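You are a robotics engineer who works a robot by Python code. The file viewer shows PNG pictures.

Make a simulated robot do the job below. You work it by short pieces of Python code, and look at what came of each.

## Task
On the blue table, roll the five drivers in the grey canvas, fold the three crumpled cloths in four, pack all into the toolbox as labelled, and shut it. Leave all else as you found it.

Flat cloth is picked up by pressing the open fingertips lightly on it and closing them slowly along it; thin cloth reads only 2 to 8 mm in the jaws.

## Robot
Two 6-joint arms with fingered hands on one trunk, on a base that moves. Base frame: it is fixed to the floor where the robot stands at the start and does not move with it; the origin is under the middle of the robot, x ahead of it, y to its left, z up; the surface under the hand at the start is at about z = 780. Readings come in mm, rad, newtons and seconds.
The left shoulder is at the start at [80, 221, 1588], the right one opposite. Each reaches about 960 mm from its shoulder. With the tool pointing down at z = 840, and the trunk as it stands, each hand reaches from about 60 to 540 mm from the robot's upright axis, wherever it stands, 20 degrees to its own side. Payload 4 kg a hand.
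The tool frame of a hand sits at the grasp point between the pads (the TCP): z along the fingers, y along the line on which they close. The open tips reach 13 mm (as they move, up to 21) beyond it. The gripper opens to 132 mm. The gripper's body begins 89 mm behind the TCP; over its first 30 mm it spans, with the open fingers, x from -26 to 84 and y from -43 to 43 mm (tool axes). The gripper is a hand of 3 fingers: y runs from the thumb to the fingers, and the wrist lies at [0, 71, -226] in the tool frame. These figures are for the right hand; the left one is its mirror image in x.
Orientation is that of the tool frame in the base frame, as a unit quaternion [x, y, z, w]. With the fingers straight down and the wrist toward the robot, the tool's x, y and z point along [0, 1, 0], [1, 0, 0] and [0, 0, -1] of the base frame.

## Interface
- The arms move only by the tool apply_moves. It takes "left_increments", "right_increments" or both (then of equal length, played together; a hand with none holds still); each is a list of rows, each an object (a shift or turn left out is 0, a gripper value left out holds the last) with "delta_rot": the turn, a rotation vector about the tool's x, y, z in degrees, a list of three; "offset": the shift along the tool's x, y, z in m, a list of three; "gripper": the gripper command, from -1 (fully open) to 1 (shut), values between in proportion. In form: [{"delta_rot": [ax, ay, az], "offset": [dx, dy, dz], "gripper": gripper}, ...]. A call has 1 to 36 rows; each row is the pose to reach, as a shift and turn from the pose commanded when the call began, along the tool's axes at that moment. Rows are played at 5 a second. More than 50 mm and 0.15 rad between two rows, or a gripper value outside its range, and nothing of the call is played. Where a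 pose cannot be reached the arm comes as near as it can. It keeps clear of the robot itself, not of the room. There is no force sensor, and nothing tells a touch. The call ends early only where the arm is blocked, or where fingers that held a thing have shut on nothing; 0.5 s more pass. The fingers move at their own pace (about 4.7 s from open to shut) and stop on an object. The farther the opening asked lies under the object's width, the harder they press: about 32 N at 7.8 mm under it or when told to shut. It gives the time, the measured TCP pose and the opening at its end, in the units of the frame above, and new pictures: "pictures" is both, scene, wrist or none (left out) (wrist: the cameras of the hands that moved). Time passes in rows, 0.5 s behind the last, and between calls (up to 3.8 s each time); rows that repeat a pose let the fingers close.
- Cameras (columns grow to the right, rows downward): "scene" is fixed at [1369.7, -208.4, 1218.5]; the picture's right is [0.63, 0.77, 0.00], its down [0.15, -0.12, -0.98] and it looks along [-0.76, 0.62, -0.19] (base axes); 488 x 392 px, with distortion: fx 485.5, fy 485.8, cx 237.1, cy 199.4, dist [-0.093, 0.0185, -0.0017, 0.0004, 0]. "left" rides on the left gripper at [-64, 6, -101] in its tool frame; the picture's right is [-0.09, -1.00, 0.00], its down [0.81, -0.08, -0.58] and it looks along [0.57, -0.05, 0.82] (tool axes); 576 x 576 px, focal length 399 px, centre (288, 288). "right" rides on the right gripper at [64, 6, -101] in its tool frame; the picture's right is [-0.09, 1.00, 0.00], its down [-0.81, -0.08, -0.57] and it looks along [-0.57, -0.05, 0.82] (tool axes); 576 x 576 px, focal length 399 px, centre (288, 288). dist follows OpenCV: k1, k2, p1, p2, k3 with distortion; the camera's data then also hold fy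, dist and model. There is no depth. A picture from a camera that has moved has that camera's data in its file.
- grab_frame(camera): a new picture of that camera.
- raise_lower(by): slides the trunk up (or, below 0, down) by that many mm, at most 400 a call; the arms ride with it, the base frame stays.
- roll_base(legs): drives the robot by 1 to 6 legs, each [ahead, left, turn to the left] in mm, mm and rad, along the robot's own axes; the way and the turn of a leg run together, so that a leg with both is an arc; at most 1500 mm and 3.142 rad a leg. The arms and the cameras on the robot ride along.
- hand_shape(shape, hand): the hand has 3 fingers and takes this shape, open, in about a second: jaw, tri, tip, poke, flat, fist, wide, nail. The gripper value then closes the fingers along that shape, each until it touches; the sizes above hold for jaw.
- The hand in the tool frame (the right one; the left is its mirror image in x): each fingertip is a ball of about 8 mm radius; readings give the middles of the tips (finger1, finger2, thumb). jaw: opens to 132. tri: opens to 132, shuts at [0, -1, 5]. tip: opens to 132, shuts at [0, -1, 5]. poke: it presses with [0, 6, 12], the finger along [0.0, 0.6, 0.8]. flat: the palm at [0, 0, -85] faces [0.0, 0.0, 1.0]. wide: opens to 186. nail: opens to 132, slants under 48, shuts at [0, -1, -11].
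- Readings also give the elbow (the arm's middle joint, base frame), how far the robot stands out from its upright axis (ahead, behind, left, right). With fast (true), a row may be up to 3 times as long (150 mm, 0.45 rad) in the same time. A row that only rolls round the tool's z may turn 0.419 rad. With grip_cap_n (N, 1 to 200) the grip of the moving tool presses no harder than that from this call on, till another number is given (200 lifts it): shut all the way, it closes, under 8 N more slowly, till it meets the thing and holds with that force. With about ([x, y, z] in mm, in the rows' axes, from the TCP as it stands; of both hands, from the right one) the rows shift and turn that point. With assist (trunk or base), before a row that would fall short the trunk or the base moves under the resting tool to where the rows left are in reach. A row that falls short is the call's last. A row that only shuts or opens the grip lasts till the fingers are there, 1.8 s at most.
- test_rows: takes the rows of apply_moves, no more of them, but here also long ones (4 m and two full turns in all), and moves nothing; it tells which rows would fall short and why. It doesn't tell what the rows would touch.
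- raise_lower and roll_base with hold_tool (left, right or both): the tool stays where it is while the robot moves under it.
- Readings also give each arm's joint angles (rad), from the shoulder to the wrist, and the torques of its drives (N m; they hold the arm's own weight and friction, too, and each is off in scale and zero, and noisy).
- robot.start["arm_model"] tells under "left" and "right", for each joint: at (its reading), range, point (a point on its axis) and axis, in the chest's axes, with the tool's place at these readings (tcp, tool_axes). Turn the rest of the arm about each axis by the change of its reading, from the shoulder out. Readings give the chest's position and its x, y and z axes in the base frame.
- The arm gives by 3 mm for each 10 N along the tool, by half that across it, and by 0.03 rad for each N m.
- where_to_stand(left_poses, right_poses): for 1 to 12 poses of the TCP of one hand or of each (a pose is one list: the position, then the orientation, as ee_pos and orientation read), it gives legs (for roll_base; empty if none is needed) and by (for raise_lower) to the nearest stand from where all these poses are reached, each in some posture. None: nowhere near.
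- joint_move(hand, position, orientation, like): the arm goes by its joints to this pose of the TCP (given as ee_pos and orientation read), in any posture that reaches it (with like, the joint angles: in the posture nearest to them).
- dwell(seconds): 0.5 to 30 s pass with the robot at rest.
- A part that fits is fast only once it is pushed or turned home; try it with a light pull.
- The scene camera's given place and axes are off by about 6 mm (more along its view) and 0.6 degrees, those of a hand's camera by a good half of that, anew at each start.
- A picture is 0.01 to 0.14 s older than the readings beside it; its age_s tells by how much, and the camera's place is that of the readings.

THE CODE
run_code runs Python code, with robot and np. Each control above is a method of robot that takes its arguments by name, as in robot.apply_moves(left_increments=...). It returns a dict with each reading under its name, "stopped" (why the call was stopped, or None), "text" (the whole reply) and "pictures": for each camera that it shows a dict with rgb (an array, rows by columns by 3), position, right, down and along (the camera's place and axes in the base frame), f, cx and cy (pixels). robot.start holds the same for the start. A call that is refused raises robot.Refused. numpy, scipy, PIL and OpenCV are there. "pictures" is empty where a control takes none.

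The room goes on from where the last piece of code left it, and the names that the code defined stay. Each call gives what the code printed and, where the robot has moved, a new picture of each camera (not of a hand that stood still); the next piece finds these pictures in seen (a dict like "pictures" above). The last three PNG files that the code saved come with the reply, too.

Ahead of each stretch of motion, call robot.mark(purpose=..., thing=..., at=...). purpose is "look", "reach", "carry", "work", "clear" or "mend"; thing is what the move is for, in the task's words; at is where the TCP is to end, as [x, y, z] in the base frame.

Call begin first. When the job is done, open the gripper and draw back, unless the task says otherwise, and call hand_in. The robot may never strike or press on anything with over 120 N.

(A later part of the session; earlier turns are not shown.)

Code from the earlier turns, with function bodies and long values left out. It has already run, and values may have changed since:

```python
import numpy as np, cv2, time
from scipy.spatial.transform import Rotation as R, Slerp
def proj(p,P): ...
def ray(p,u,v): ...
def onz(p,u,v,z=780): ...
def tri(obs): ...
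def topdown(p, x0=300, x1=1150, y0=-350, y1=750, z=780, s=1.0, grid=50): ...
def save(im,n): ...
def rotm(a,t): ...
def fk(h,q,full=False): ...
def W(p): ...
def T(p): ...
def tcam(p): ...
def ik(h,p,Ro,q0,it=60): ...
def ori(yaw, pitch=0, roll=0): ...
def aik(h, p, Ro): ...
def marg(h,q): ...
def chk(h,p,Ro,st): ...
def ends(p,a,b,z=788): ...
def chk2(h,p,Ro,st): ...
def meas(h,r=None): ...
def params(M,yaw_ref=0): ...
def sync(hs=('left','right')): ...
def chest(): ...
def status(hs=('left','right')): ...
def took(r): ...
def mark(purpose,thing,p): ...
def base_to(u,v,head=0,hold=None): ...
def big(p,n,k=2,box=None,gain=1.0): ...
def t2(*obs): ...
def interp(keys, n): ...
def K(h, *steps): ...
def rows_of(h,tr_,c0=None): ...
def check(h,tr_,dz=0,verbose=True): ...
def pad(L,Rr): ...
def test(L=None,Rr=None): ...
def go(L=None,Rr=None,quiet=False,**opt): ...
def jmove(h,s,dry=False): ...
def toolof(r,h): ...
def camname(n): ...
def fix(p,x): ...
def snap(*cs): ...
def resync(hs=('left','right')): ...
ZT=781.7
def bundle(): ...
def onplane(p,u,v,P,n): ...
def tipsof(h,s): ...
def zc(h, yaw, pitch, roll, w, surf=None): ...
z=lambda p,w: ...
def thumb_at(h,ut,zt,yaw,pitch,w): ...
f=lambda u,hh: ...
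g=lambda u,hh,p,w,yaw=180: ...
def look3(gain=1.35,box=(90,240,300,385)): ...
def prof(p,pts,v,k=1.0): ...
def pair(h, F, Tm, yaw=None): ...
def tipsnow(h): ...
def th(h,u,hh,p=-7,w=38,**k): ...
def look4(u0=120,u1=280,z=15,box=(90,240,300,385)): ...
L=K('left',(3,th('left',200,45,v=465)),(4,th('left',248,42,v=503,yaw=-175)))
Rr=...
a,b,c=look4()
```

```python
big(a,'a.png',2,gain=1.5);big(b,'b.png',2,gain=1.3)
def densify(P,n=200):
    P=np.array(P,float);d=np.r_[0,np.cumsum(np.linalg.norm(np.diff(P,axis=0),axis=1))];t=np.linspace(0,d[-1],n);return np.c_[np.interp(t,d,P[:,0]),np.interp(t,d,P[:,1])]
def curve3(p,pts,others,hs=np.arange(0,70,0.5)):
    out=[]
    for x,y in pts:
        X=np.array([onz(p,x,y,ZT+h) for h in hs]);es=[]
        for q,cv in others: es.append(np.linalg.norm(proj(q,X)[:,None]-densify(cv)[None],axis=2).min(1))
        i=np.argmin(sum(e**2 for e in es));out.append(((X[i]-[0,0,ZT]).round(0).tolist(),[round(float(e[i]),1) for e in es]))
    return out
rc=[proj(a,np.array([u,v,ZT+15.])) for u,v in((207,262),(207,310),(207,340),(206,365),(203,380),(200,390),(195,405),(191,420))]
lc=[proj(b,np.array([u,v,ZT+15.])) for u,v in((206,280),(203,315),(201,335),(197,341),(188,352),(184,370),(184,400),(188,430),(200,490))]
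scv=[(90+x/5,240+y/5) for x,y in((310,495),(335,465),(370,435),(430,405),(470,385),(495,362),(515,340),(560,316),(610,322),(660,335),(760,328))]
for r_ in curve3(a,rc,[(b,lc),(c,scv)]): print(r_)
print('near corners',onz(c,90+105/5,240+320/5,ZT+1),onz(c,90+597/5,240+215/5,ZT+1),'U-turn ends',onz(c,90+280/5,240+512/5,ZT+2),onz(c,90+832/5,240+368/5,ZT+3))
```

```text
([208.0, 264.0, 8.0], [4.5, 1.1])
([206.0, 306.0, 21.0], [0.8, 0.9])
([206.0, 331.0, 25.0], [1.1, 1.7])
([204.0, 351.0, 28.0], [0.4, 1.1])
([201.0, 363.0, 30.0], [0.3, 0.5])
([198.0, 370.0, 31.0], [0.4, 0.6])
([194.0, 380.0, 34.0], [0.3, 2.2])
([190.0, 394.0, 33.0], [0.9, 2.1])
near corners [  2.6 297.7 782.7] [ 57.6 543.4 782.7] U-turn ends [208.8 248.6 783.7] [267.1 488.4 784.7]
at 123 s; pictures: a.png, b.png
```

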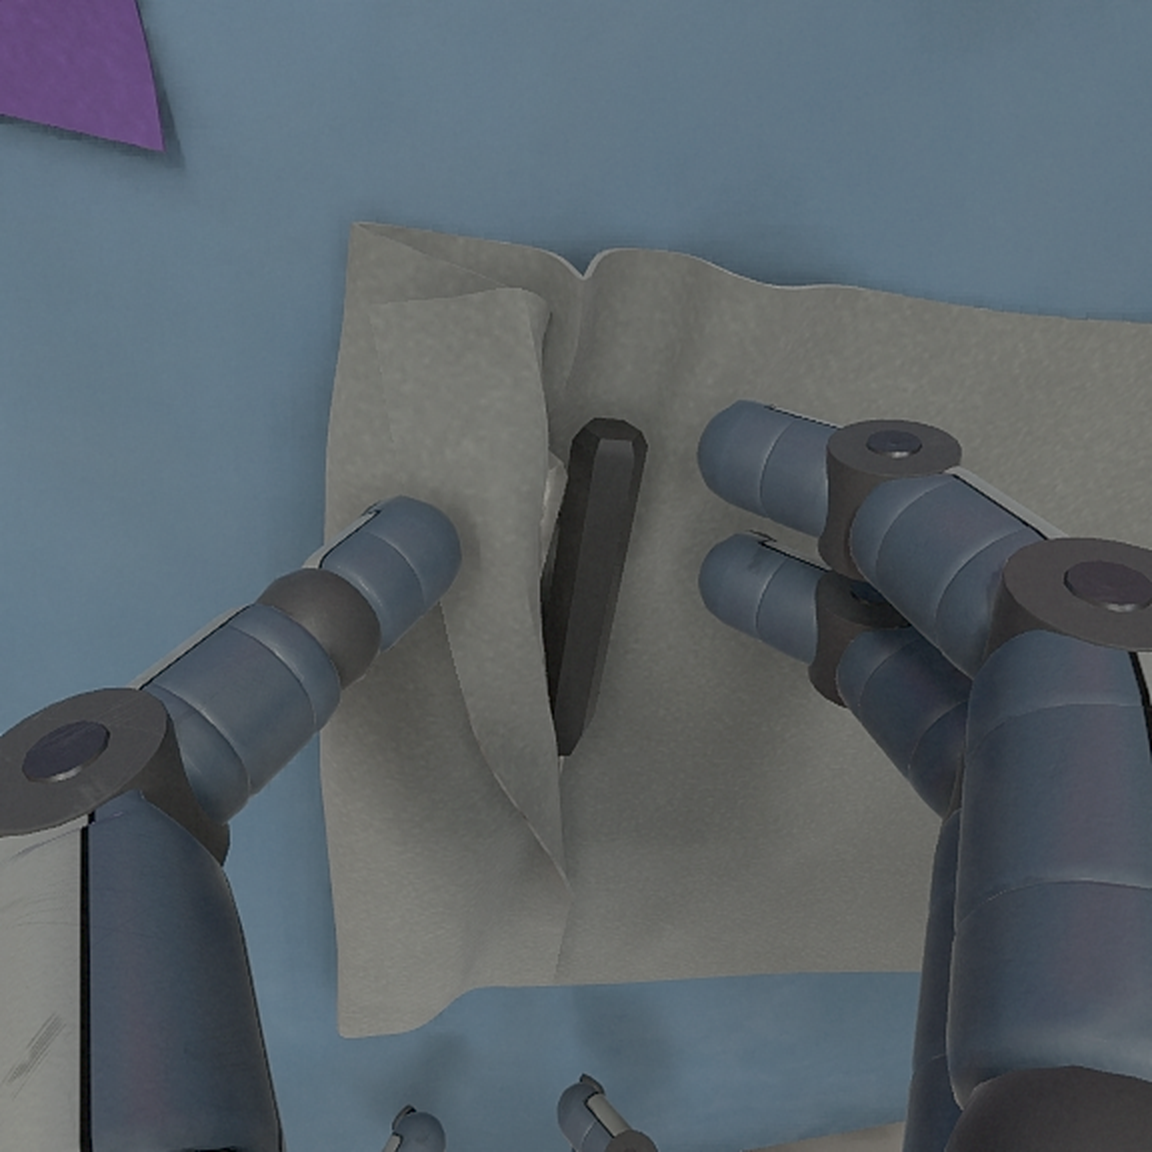

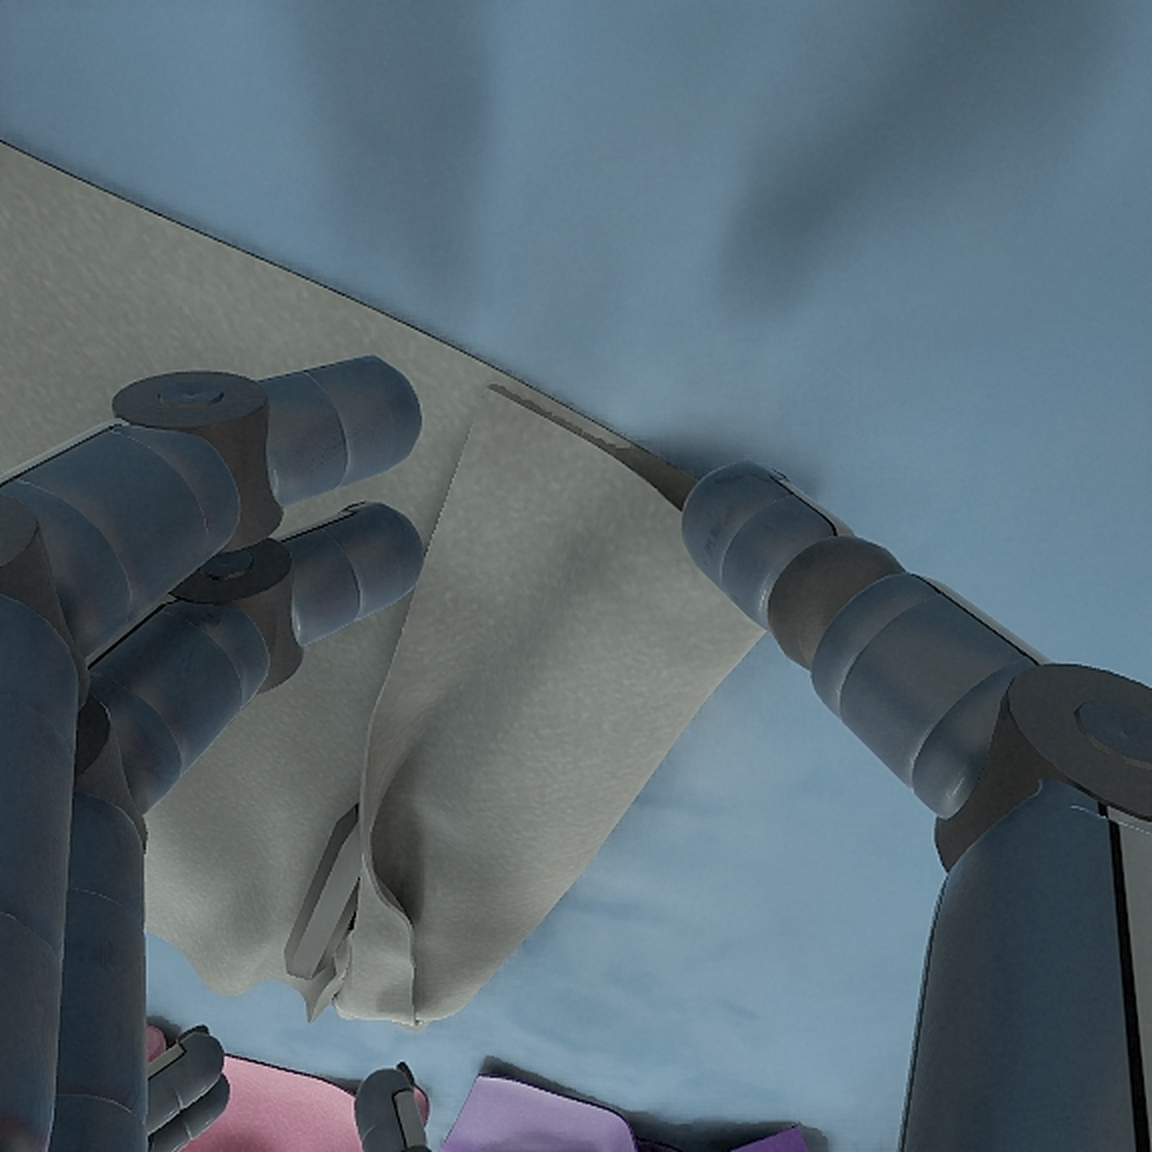

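```python
resync()
pr_=lambda F,Tm,**k: dict(**pair('right',F,Tm),**k)
Rr=K('right',(4,pr_((170,44),(220,44),v=353)),(3,pr_((170,26.5),(219,25.8))),(6,dict(w=0,u=192,pitch=0,z=ZT+30.5)),(2,{}))
mark('work','canvas',Rr[-1])
go(None,Rr,grip_cap_n=12)
a1=snap('right')
go(None,K('right',(3,dict(u=180,z=ZT+38,v=355,pitch=8)),(3,dict(u=163,z=ZT+33,v=358,pitch=18))))
a,b,c=look4()
big(a1,'b.png',1.3,gain=1.4)
```

```text
right: 15 rows, step 22 mm 0.034 rad, margin 0.45, dq 0.06, elbow v 144, bad []
right: at [192.  353.4 812.5] ang [180.   -0.   -0.2] err [0.  0.4 0.3] [ 0.  -0.  -0.2] w 0.0 (cmd 0) tips [[11.8, 5.5, 6.2], [-11.8, 6.8, 6.0], [0.8, -4.9, 6.0]]
    q [-0.672, 0.04, 0.0, 1.595, -0.468, -1.101, -2.37] tq [0.11, 7.99, -1.1, 7.3, -0.09, 0.07, 0.0]
t 127.0 chest [-268.2  327.1 1427.7] stopped None
right: 6 rows, step 7 mm 0.069 rad, margin 0.66, dq 0.11, elbow v 136, bad []
right: at [163.  358.3 814.9] ang [179.9  18.1  -0. ] err [-0.   0.3  0.2] [-0.1  0.1 -0. ] w 0.0 (cmd 0) tips [[12.5, 3.6, 4.6], [-11.6, 5.8, 5.4], [0.0, -3.3, 3.9]]
    q [-0.864, -0.127, 0.0, 1.684, -0.895, -0.979, -1.977] tq [0.26, 4.18, -0.06, 6.17, -0.29, 0.02, -0.15]
t 129.4 chest [-268.5  327.  1427.7] stopped None
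at 129 s; pictures: scene, right, a.png, c.png, b.png
```

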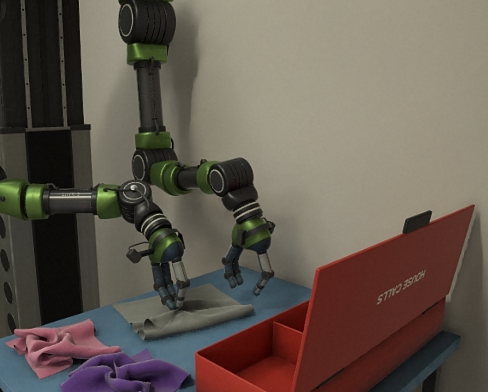

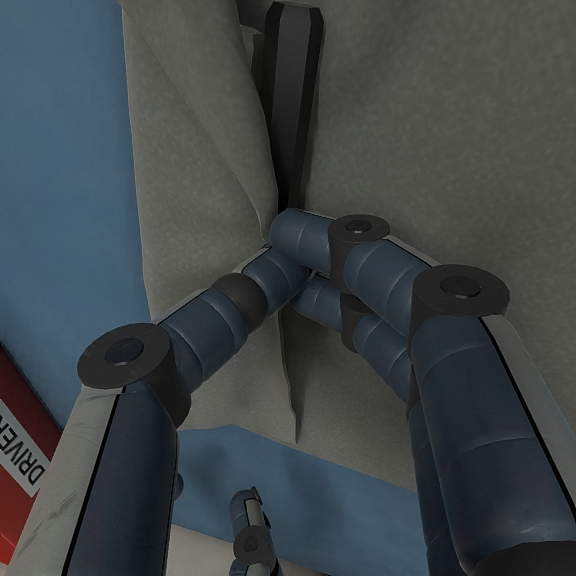

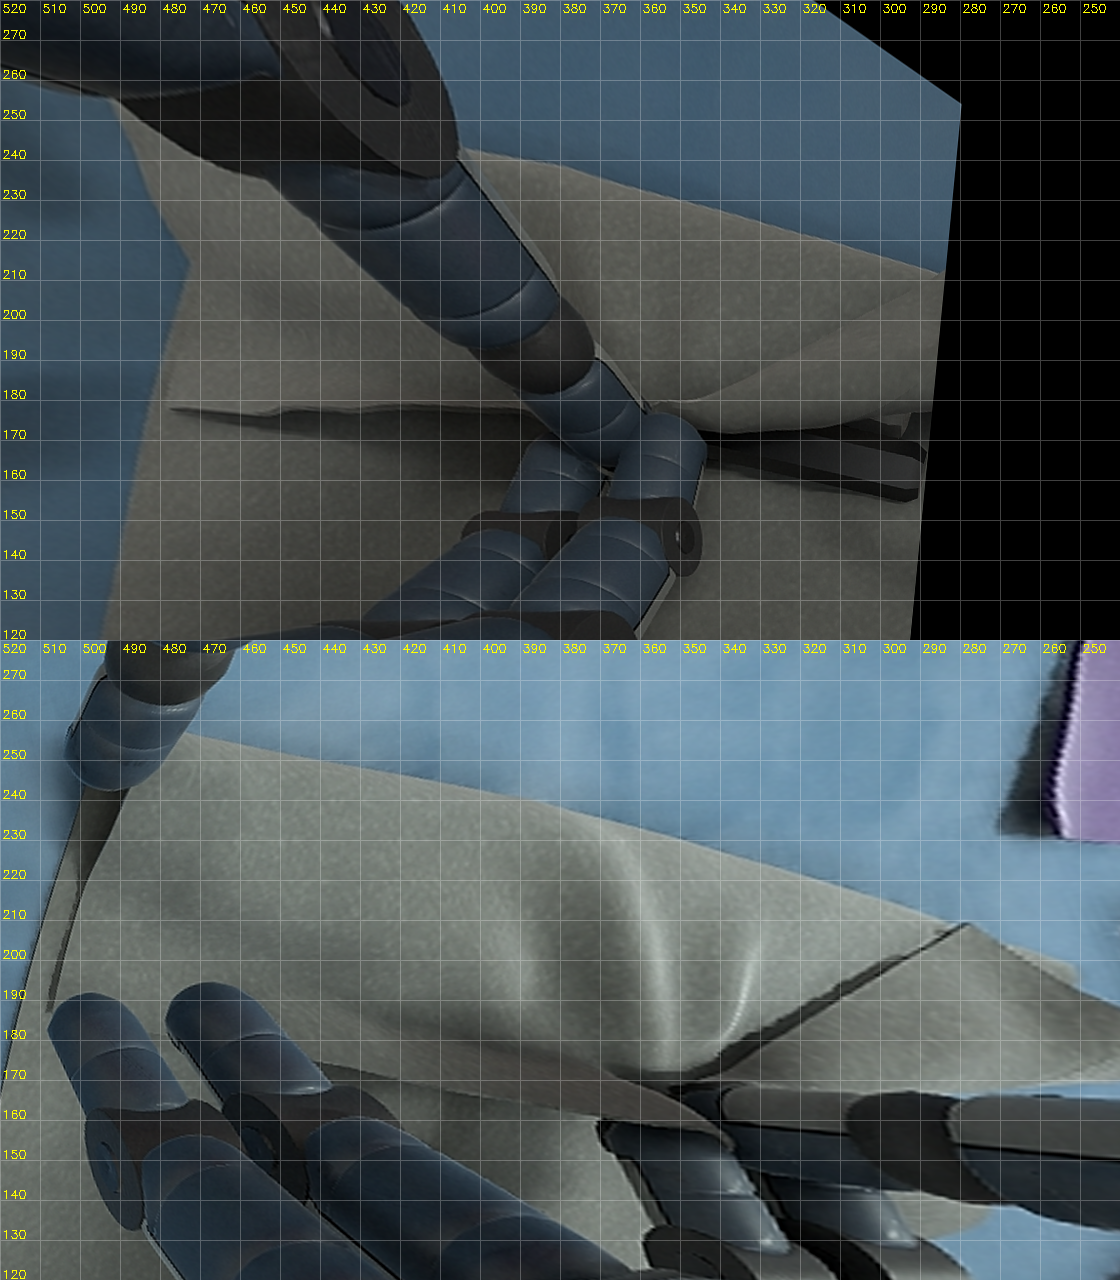

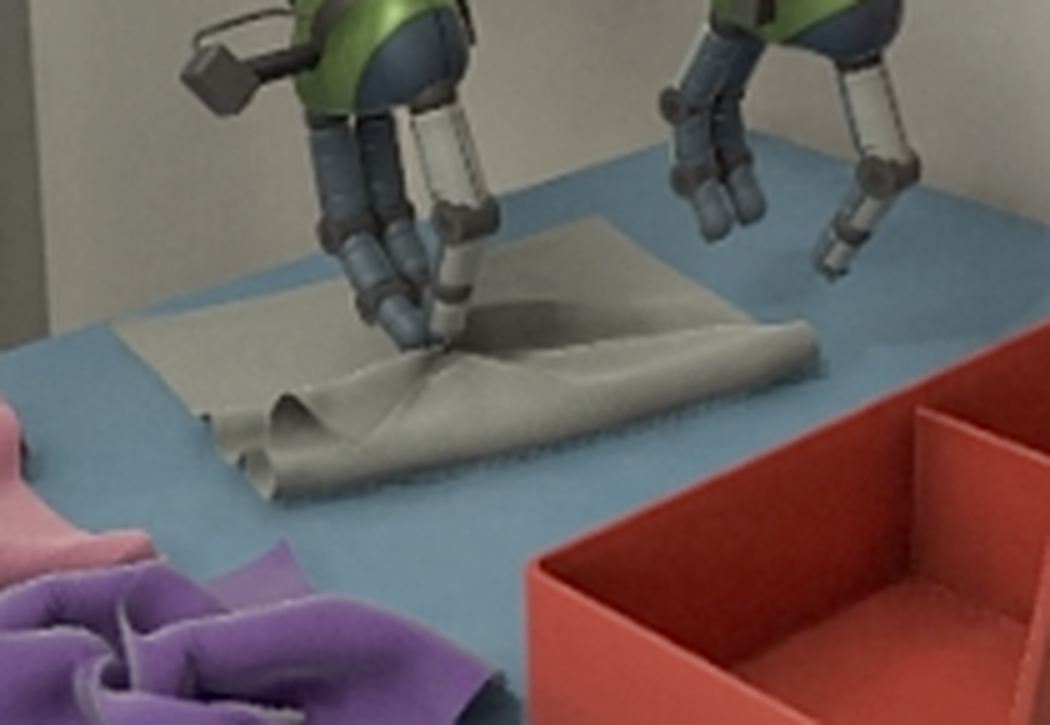

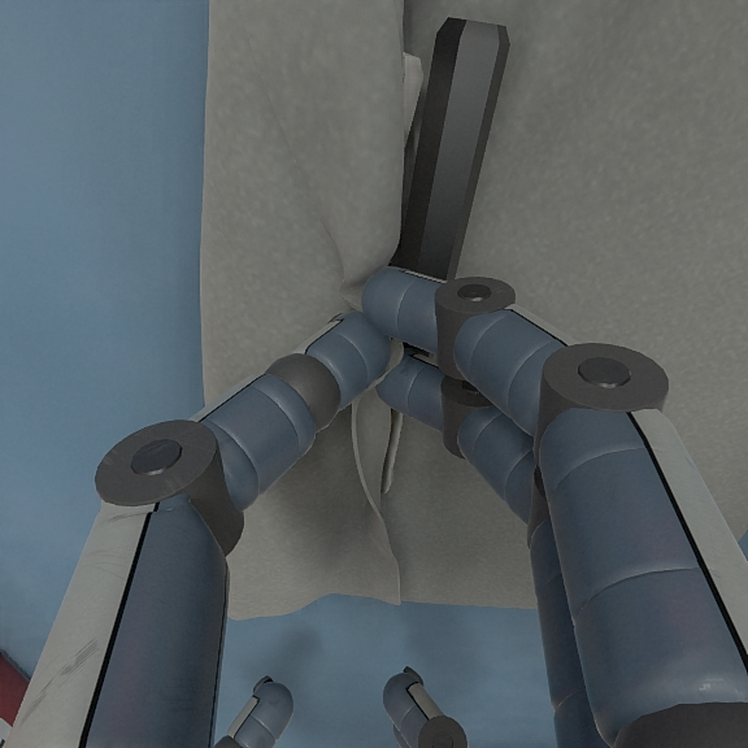

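```python
resync()
Rr=K('right',(2,dict(u=164,z=ZT+27,pitch=10)),(4,dict(w=26,u=160,z=ZT+36,pitch=0,v=353)),(3,th('right',195,55,w=30,v=325)),(4,th('right',225,44,w=30,v=272)))
go(None,Rr)
a,b,c=look4()
big(a,'b.png',1.7,gain=1.5)
```

```text
right: 13 rows, step 19 mm 0.075 rad, margin 0.33, dq 0.10, elbow v 132, bad []
right: at [202.4 271.2 832.4] ang [179.9  -6.9   0.1] err [ 0.2 -0.8 -0. ] [-0.1  0.1  0.1] w 30.3 (cmd 30) tips [[11.9, 23.4, 5.2], [-11.8, 23.1, 4.8], [0.1, -23.6, 3.4]]
    q [-0.44, 0.007, 0.0, 1.71, -0.253, -1.194, -2.667] tq [0.98, 6.91, -0.67, 6.66, -0.15, 0.11, -0.11]
t 132.5 chest [-268.1  326.9 1427.7] stopped None
at 132 s; pictures: scene, right, a.png, c.png, b.png
```

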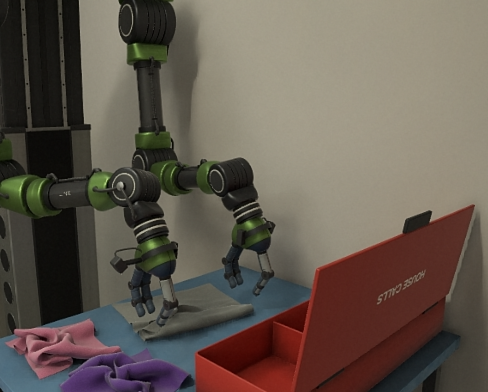

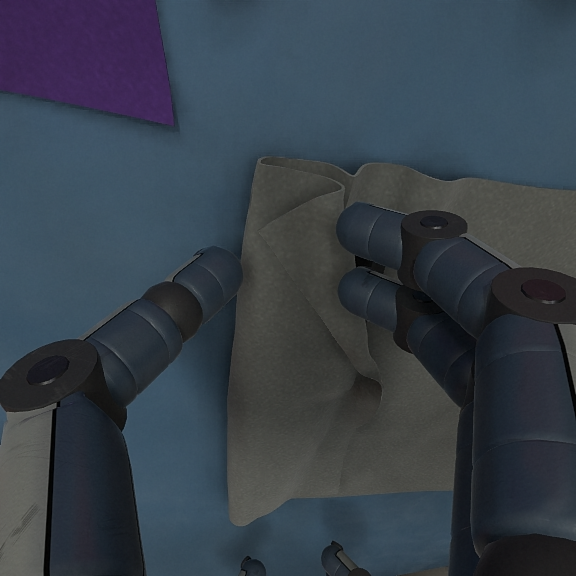

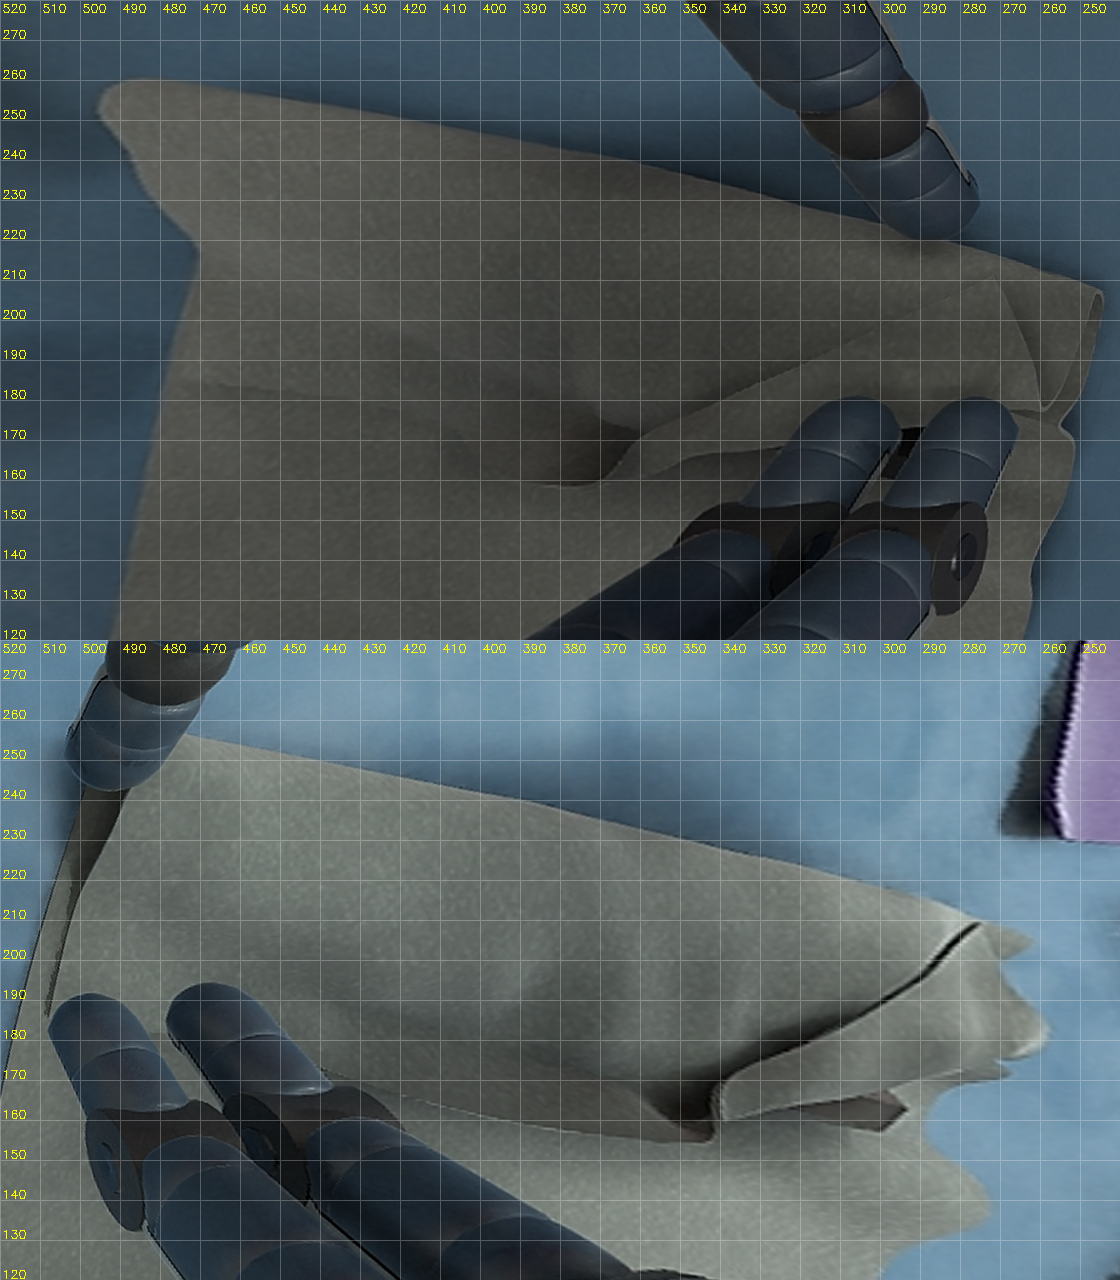

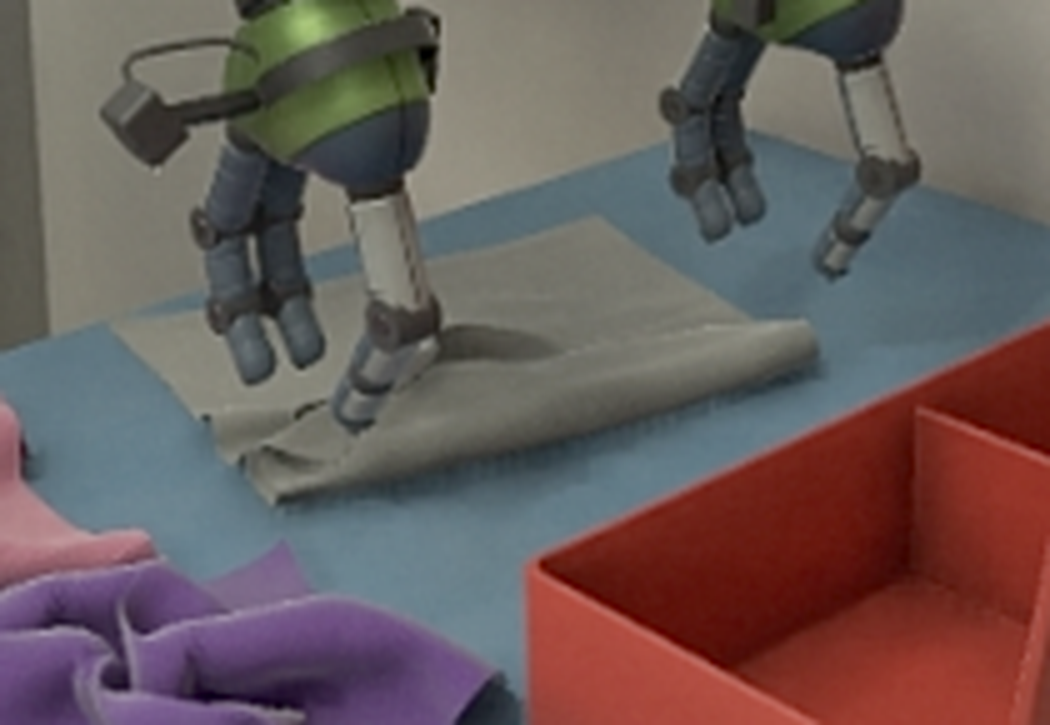

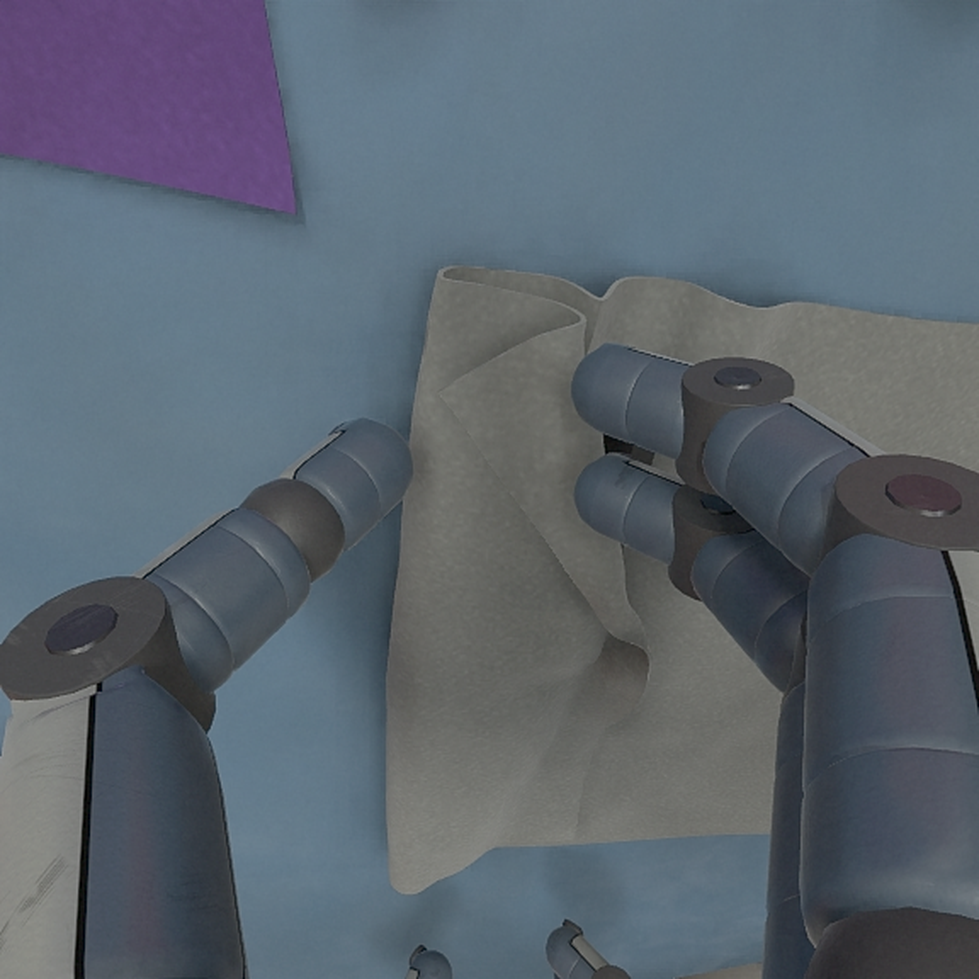

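```python
resync()
Rr=K('right',(3,th('right',204,15,w=30,v=273)),(3,th('right',186,14.5,w=30,v=270)),(4,th('right',152,17,w=30,v=270)),(2,th('right',146,30,w=30)),(3,th('right',185,48,w=30,v=300)))
go(None,Rr)
a,b,c=look4()
```

```text
right: 15 rows, step 24 mm 0.000 rad, margin 0.35, dq 0.06, elbow v 123, bad []
right: at [162.4 300.4 836.5] ang [179.9  -6.9   0.1] err [0.3 0.4 0.1] [-0.1  0.1  0.1] w 30.3 (cmd 30) tips [[11.9, 23.4, 5.2], [-11.8, 23.1, 4.8], [0.1, -23.6, 3.4]]
    q [-0.56, -0.047, 0.0, 1.782, -0.312, -1.244, -2.55] tq [0.2, 6.12, -0.28, 6.68, -0.11, 0.12, 0.08]
t 135.9 chest [-268.   327.2 1427.7] stopped None
at 136 s; pictures: scene, right, a.png, c.png
```

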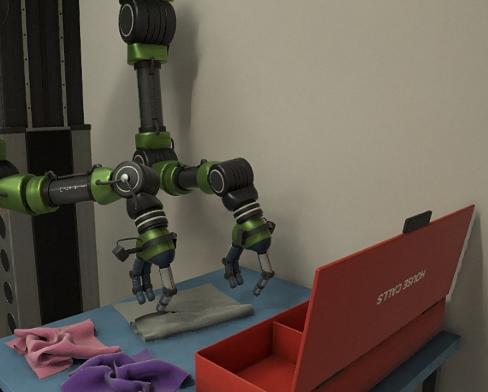

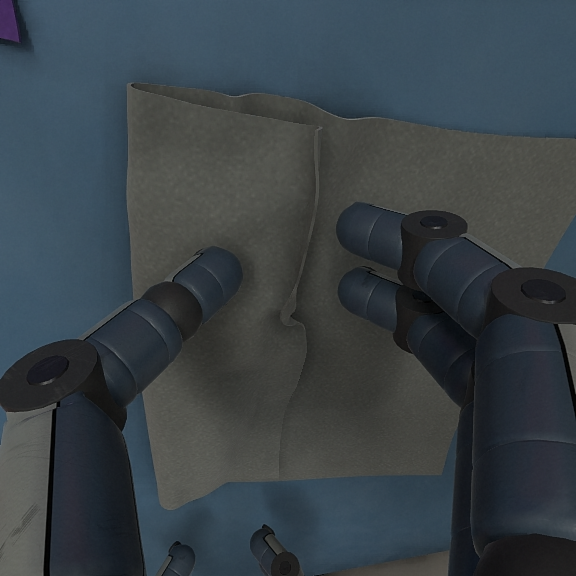

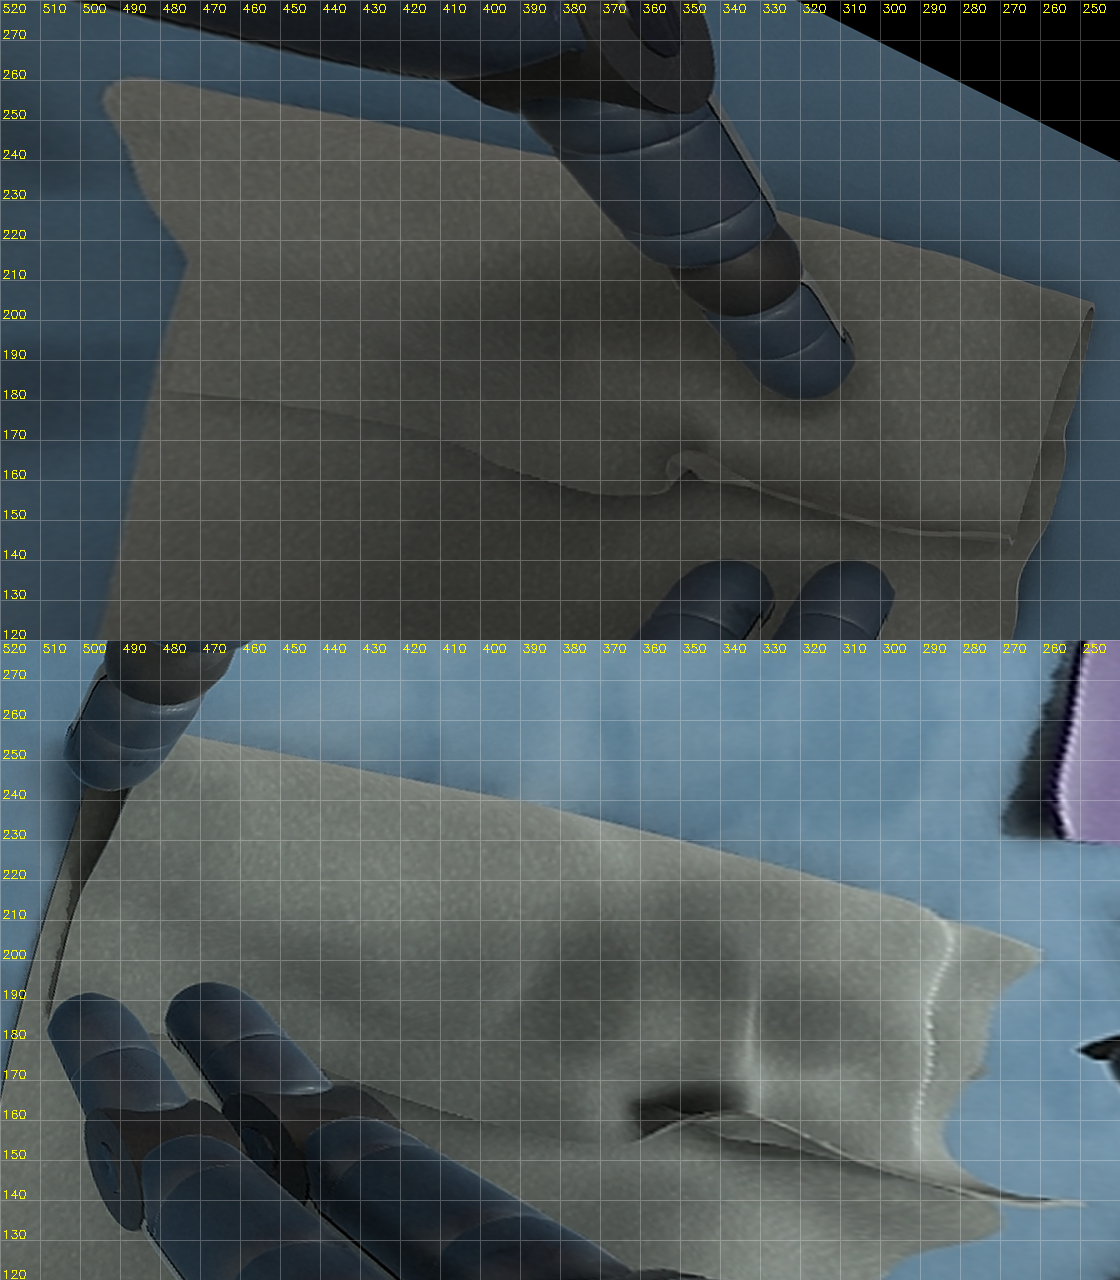

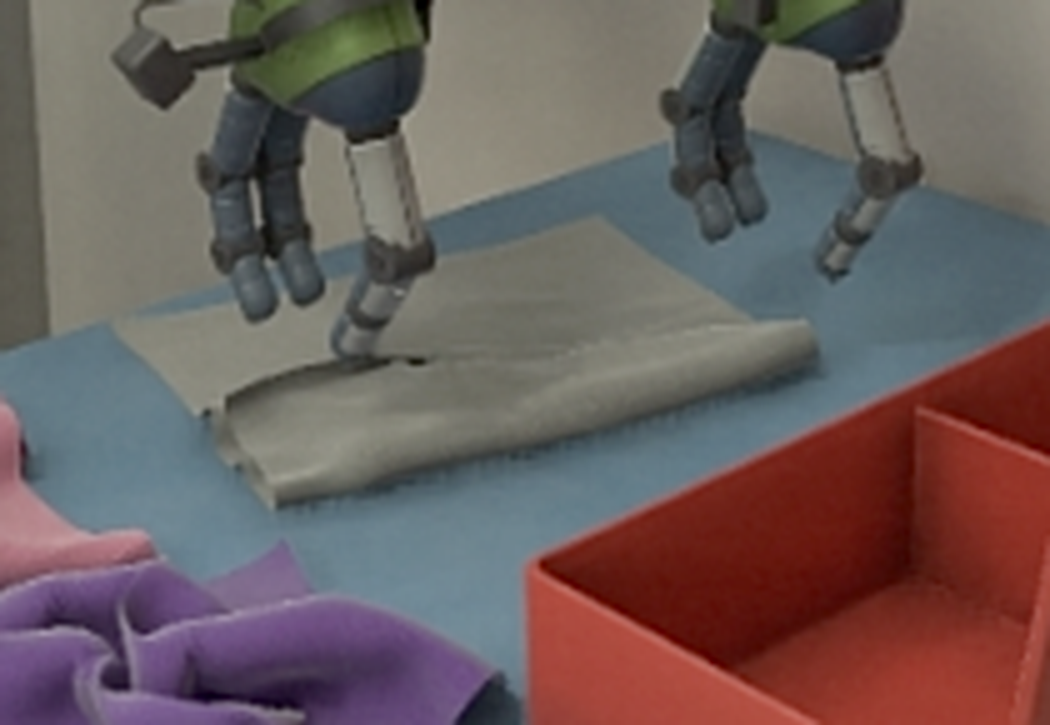

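```python
resync()
def RF(ang,org=(0,0),s0=0,t0=0):
    a_=np.radians(ang);es=np.array([np.cos(a_),np.sin(a_)]);et=np.array([-np.sin(a_),np.cos(a_)])
    return lambda s,t: np.array(org,float)+es*(s-s0)+et*(t-t0)
def hand2(h,F,Tm,t,fr,ang,dyaw=0):
    # fingers F=(s,height), thumb Tm=(s,height), at t along the roll, in a frame turned by ang
    F=np.array(F,float);Tm=np.array(Tm,float);d=Tm-F;D=np.linalg.norm(d);w=max(D-16.2,0)
    p=np.degrees(np.arctan2(d[1],d[0])-np.arctan2(1.0,D))
    M=R.from_euler('z',ang+dyaw,degrees=True).as_matrix()@ori(180,p,0);pa=params(M,180 if h=='right' else -180)
    tp=tipsof(h,np.r_[0,0,0,pa,w])[:2].mean(0);P=np.r_[fr(F[0],t),ZT+F[1]]-tp
    return dict(p=P,yaw=pa[0],pitch=pa[1],roll=pa[2],w=w)
f0=RF(-13);f1=RF(0,(275,381),114,411);fm=RF(-6.5,(239,378),114,411)
L=K('left',(6,hand2('left',(72,38),(152,41),472,f0,-13,8)),(4,hand2('left',(76,9.0),(154,12),472,f0,-13,8)),(1,{}),(5,hand2('left',(76,9.0),(154,12),472,fm,-6.5,4)),(5,hand2('left',(76,9.0),(154,12),472,f1,0)))
Rr=K('right',(6,hand2('right',(70,42),(151,45),350,f0,-13)),(4,hand2('right',(74,8.3),(154,12),350,f0,-13)),(1,{}),(5,hand2('right',(74,8.3),(154,12),350,fm,-6.5)),(5,hand2('right',(74,8.3),(154,12),350,f1,0)))
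test(L,Rr)
mark('work','canvas',Rr[-1])
go(L[:11],Rr[:11])
a,b,c=look4()
```

```text
left: 21 rows, step 14 mm 0.052 rad, margin 0.10, dq 0.04, elbow v 546, bad []
right: 21 rows, step 11 mm 0.061 rad, margin 0.49, dq 0.08, elbow v 155, bad []
every row is in reach
left fingertips at the last pose, as now bent (base frame): [[637.0, 385.0, 790.0], [639.0, 361.0, 789.0], [693.0, 379.0, 793.0]]
right fingertips at the last pose, as now bent (base frame): [[655.0, 241.0, 790.0], [653.0, 264.0, 791.0], [701.0, 258.0, 793.0]]
left: 11 rows, step 14 mm 0.052 rad, margin 0.10, dq 0.04, elbow v 546, bad []
right: 11 rows, step 11 mm 0.061 rad, margin 0.49, dq 0.08, elbow v 129, bad []
left: at [218.5 439.1 796.8] ang [-185.2    1.2   -0.2] err [-0.1 -0.4  0.2] [-0.2 -0.3 -0.1] w 61.9 (cmd 62) tips [[-12.1, 39.3, 4.6], [12.7, 38.3, 4.5], [0.3, -39.6, 3.9]]
    q [-0.297, -0.087, 0.0, 1.682, -0.173, -0.894, -2.875] tq [-2.46, 9.98, 0.41, 9.63, -0.24, 0.27, 0.03]
right: at [188.8 315.3 796.3] ang [166.8   2.1  -0.4] err [-0.4 -0.2  0.1] [-0.2  0.2  0.1] w 64.3 (cmd 64) tips [[12.0, 39.9, 6.0], [-12.1, 40.3, 5.1], [-0.2, -41.2, 3.7]]
    q [-0.646, -0.01, 0.0, 1.597, -0.604, -1.138, -2.133] tq [-0.32, 7.52, -0.22, 5.59, -0.28, 0.0, 0.12]
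t 138.6 chest [-268.5  326.7 1427.7] stopped None
at 139 s; pictures: scene, right, left, a.png, c.png
```

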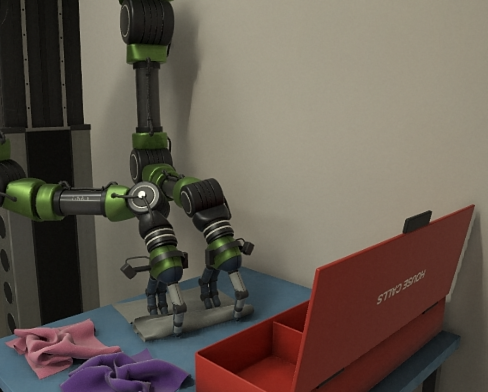

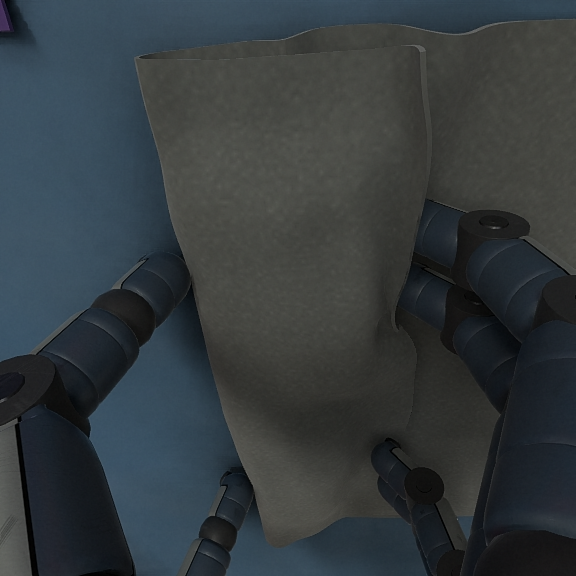

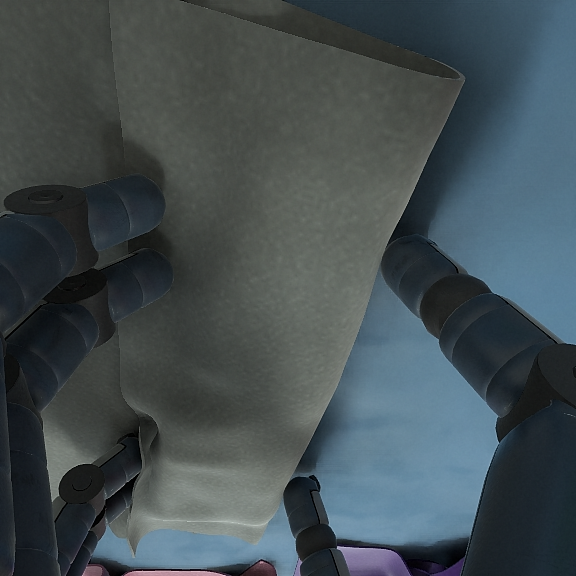

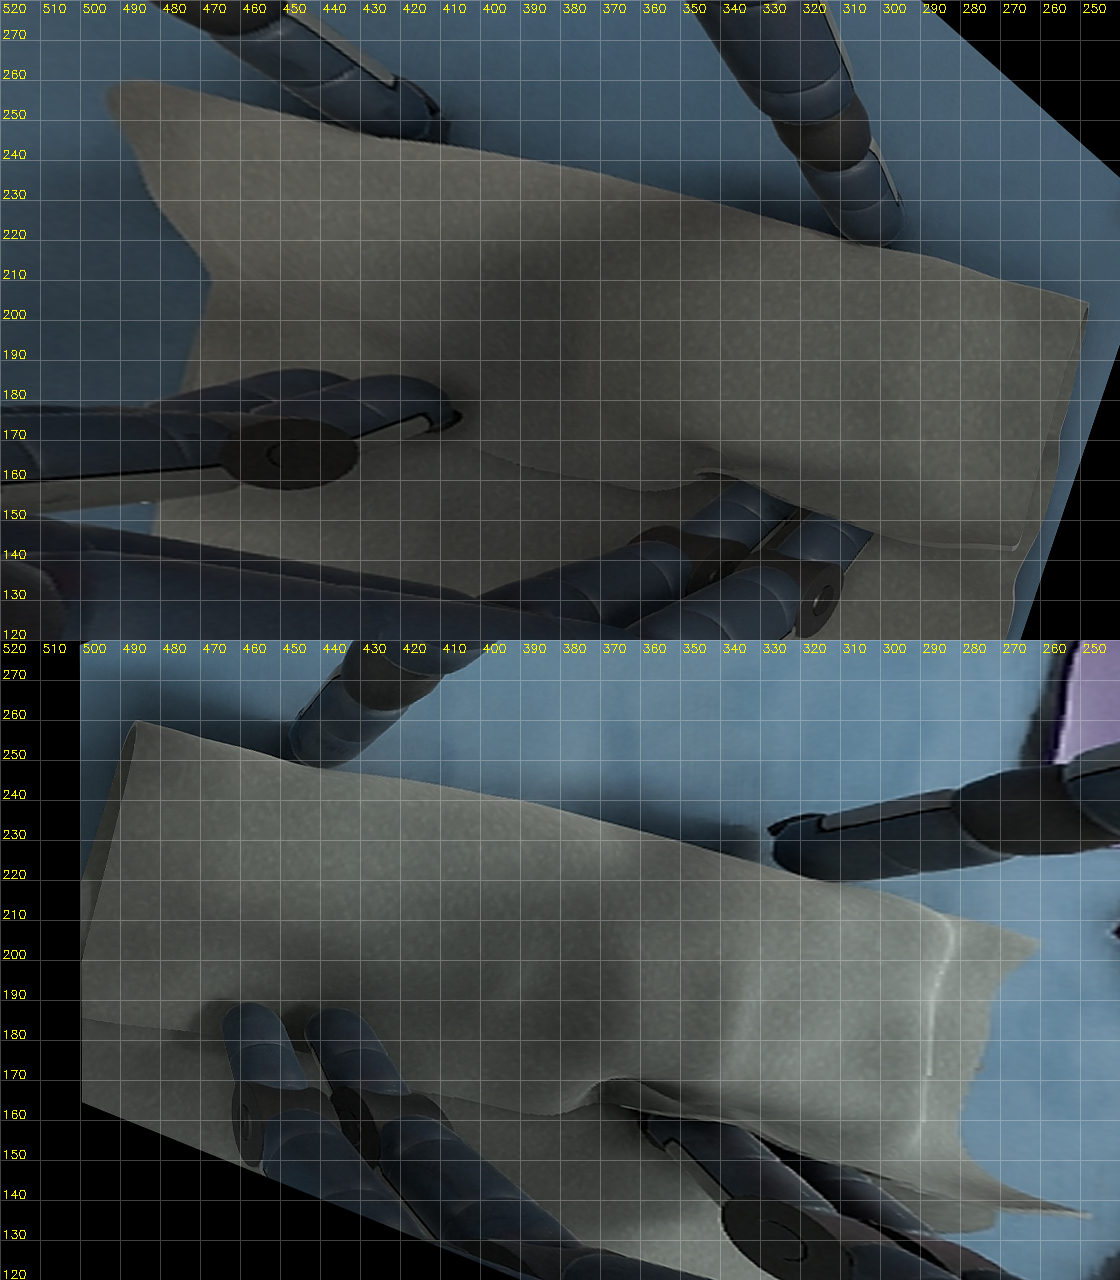

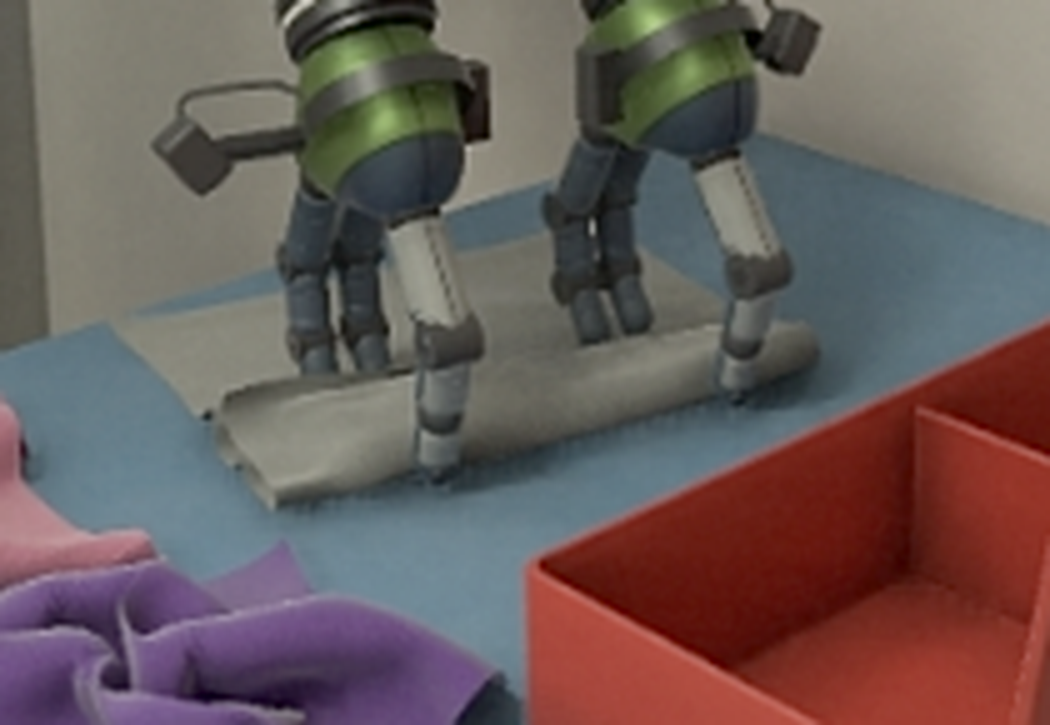

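```python
L2=L[11:].copy();R2=Rr[11:].copy();L2[:,2]-=1.5;R2[:,2]-=1.5
L2=np.vstack([L[10]-[0,0,1.5,0,0,0,0],L2]);R2=np.vstack([Rr[10]-[0,0,1.5,0,0,0,0],R2])
go(L2,R2)
a,b,c=look4(180,340)
```

```text
left: 11 rows, step 7 mm 0.012 rad, margin 0.13, dq 0.02, elbow v 544, bad []
right: 11 rows, step 11 mm 0.030 rad, margin 0.51, dq 0.05, elbow v 155, bad []
left: at [274.8 442.  796.3] ang [-180.1    1.1   -0.1] err [-0.7  0.   1.2] [-0.1 -0.3 -0.1] w 61.7 (cmd 62) tips [[-12.1, 39.3, 4.6], [12.7, 38.3, 4.5], [0.3, -39.6, 3.9]]
    q [-0.265, 0.063, 0.0, 1.517, -0.218, -0.89, -2.803] tq [-2.35, 13.85, 0.22, 7.85, -0.11, 0.61, 0.12]
right: at [273.8 320.4 796.1] ang [179.9   1.8   0.1] err [-0.6  0.4  1.4] [-0.1 -0.1  0.1] w 63.9 (cmd 64) tips [[12.0, 39.9, 6.0], [-12.1, 40.3, 5.1], [-0.2, -41.2, 3.7]]
    q [-0.506, 0.166, 0.0, 1.386, -0.417, -0.932, -2.489] tq [1.97, 9.37, 0.17, 5.72, -0.09, 0.45, 0.02]
t 141.4 chest [-269.3  326.8 1427.8] stopped None
at 141 s; pictures: scene, right, left, a.png, c.png
```

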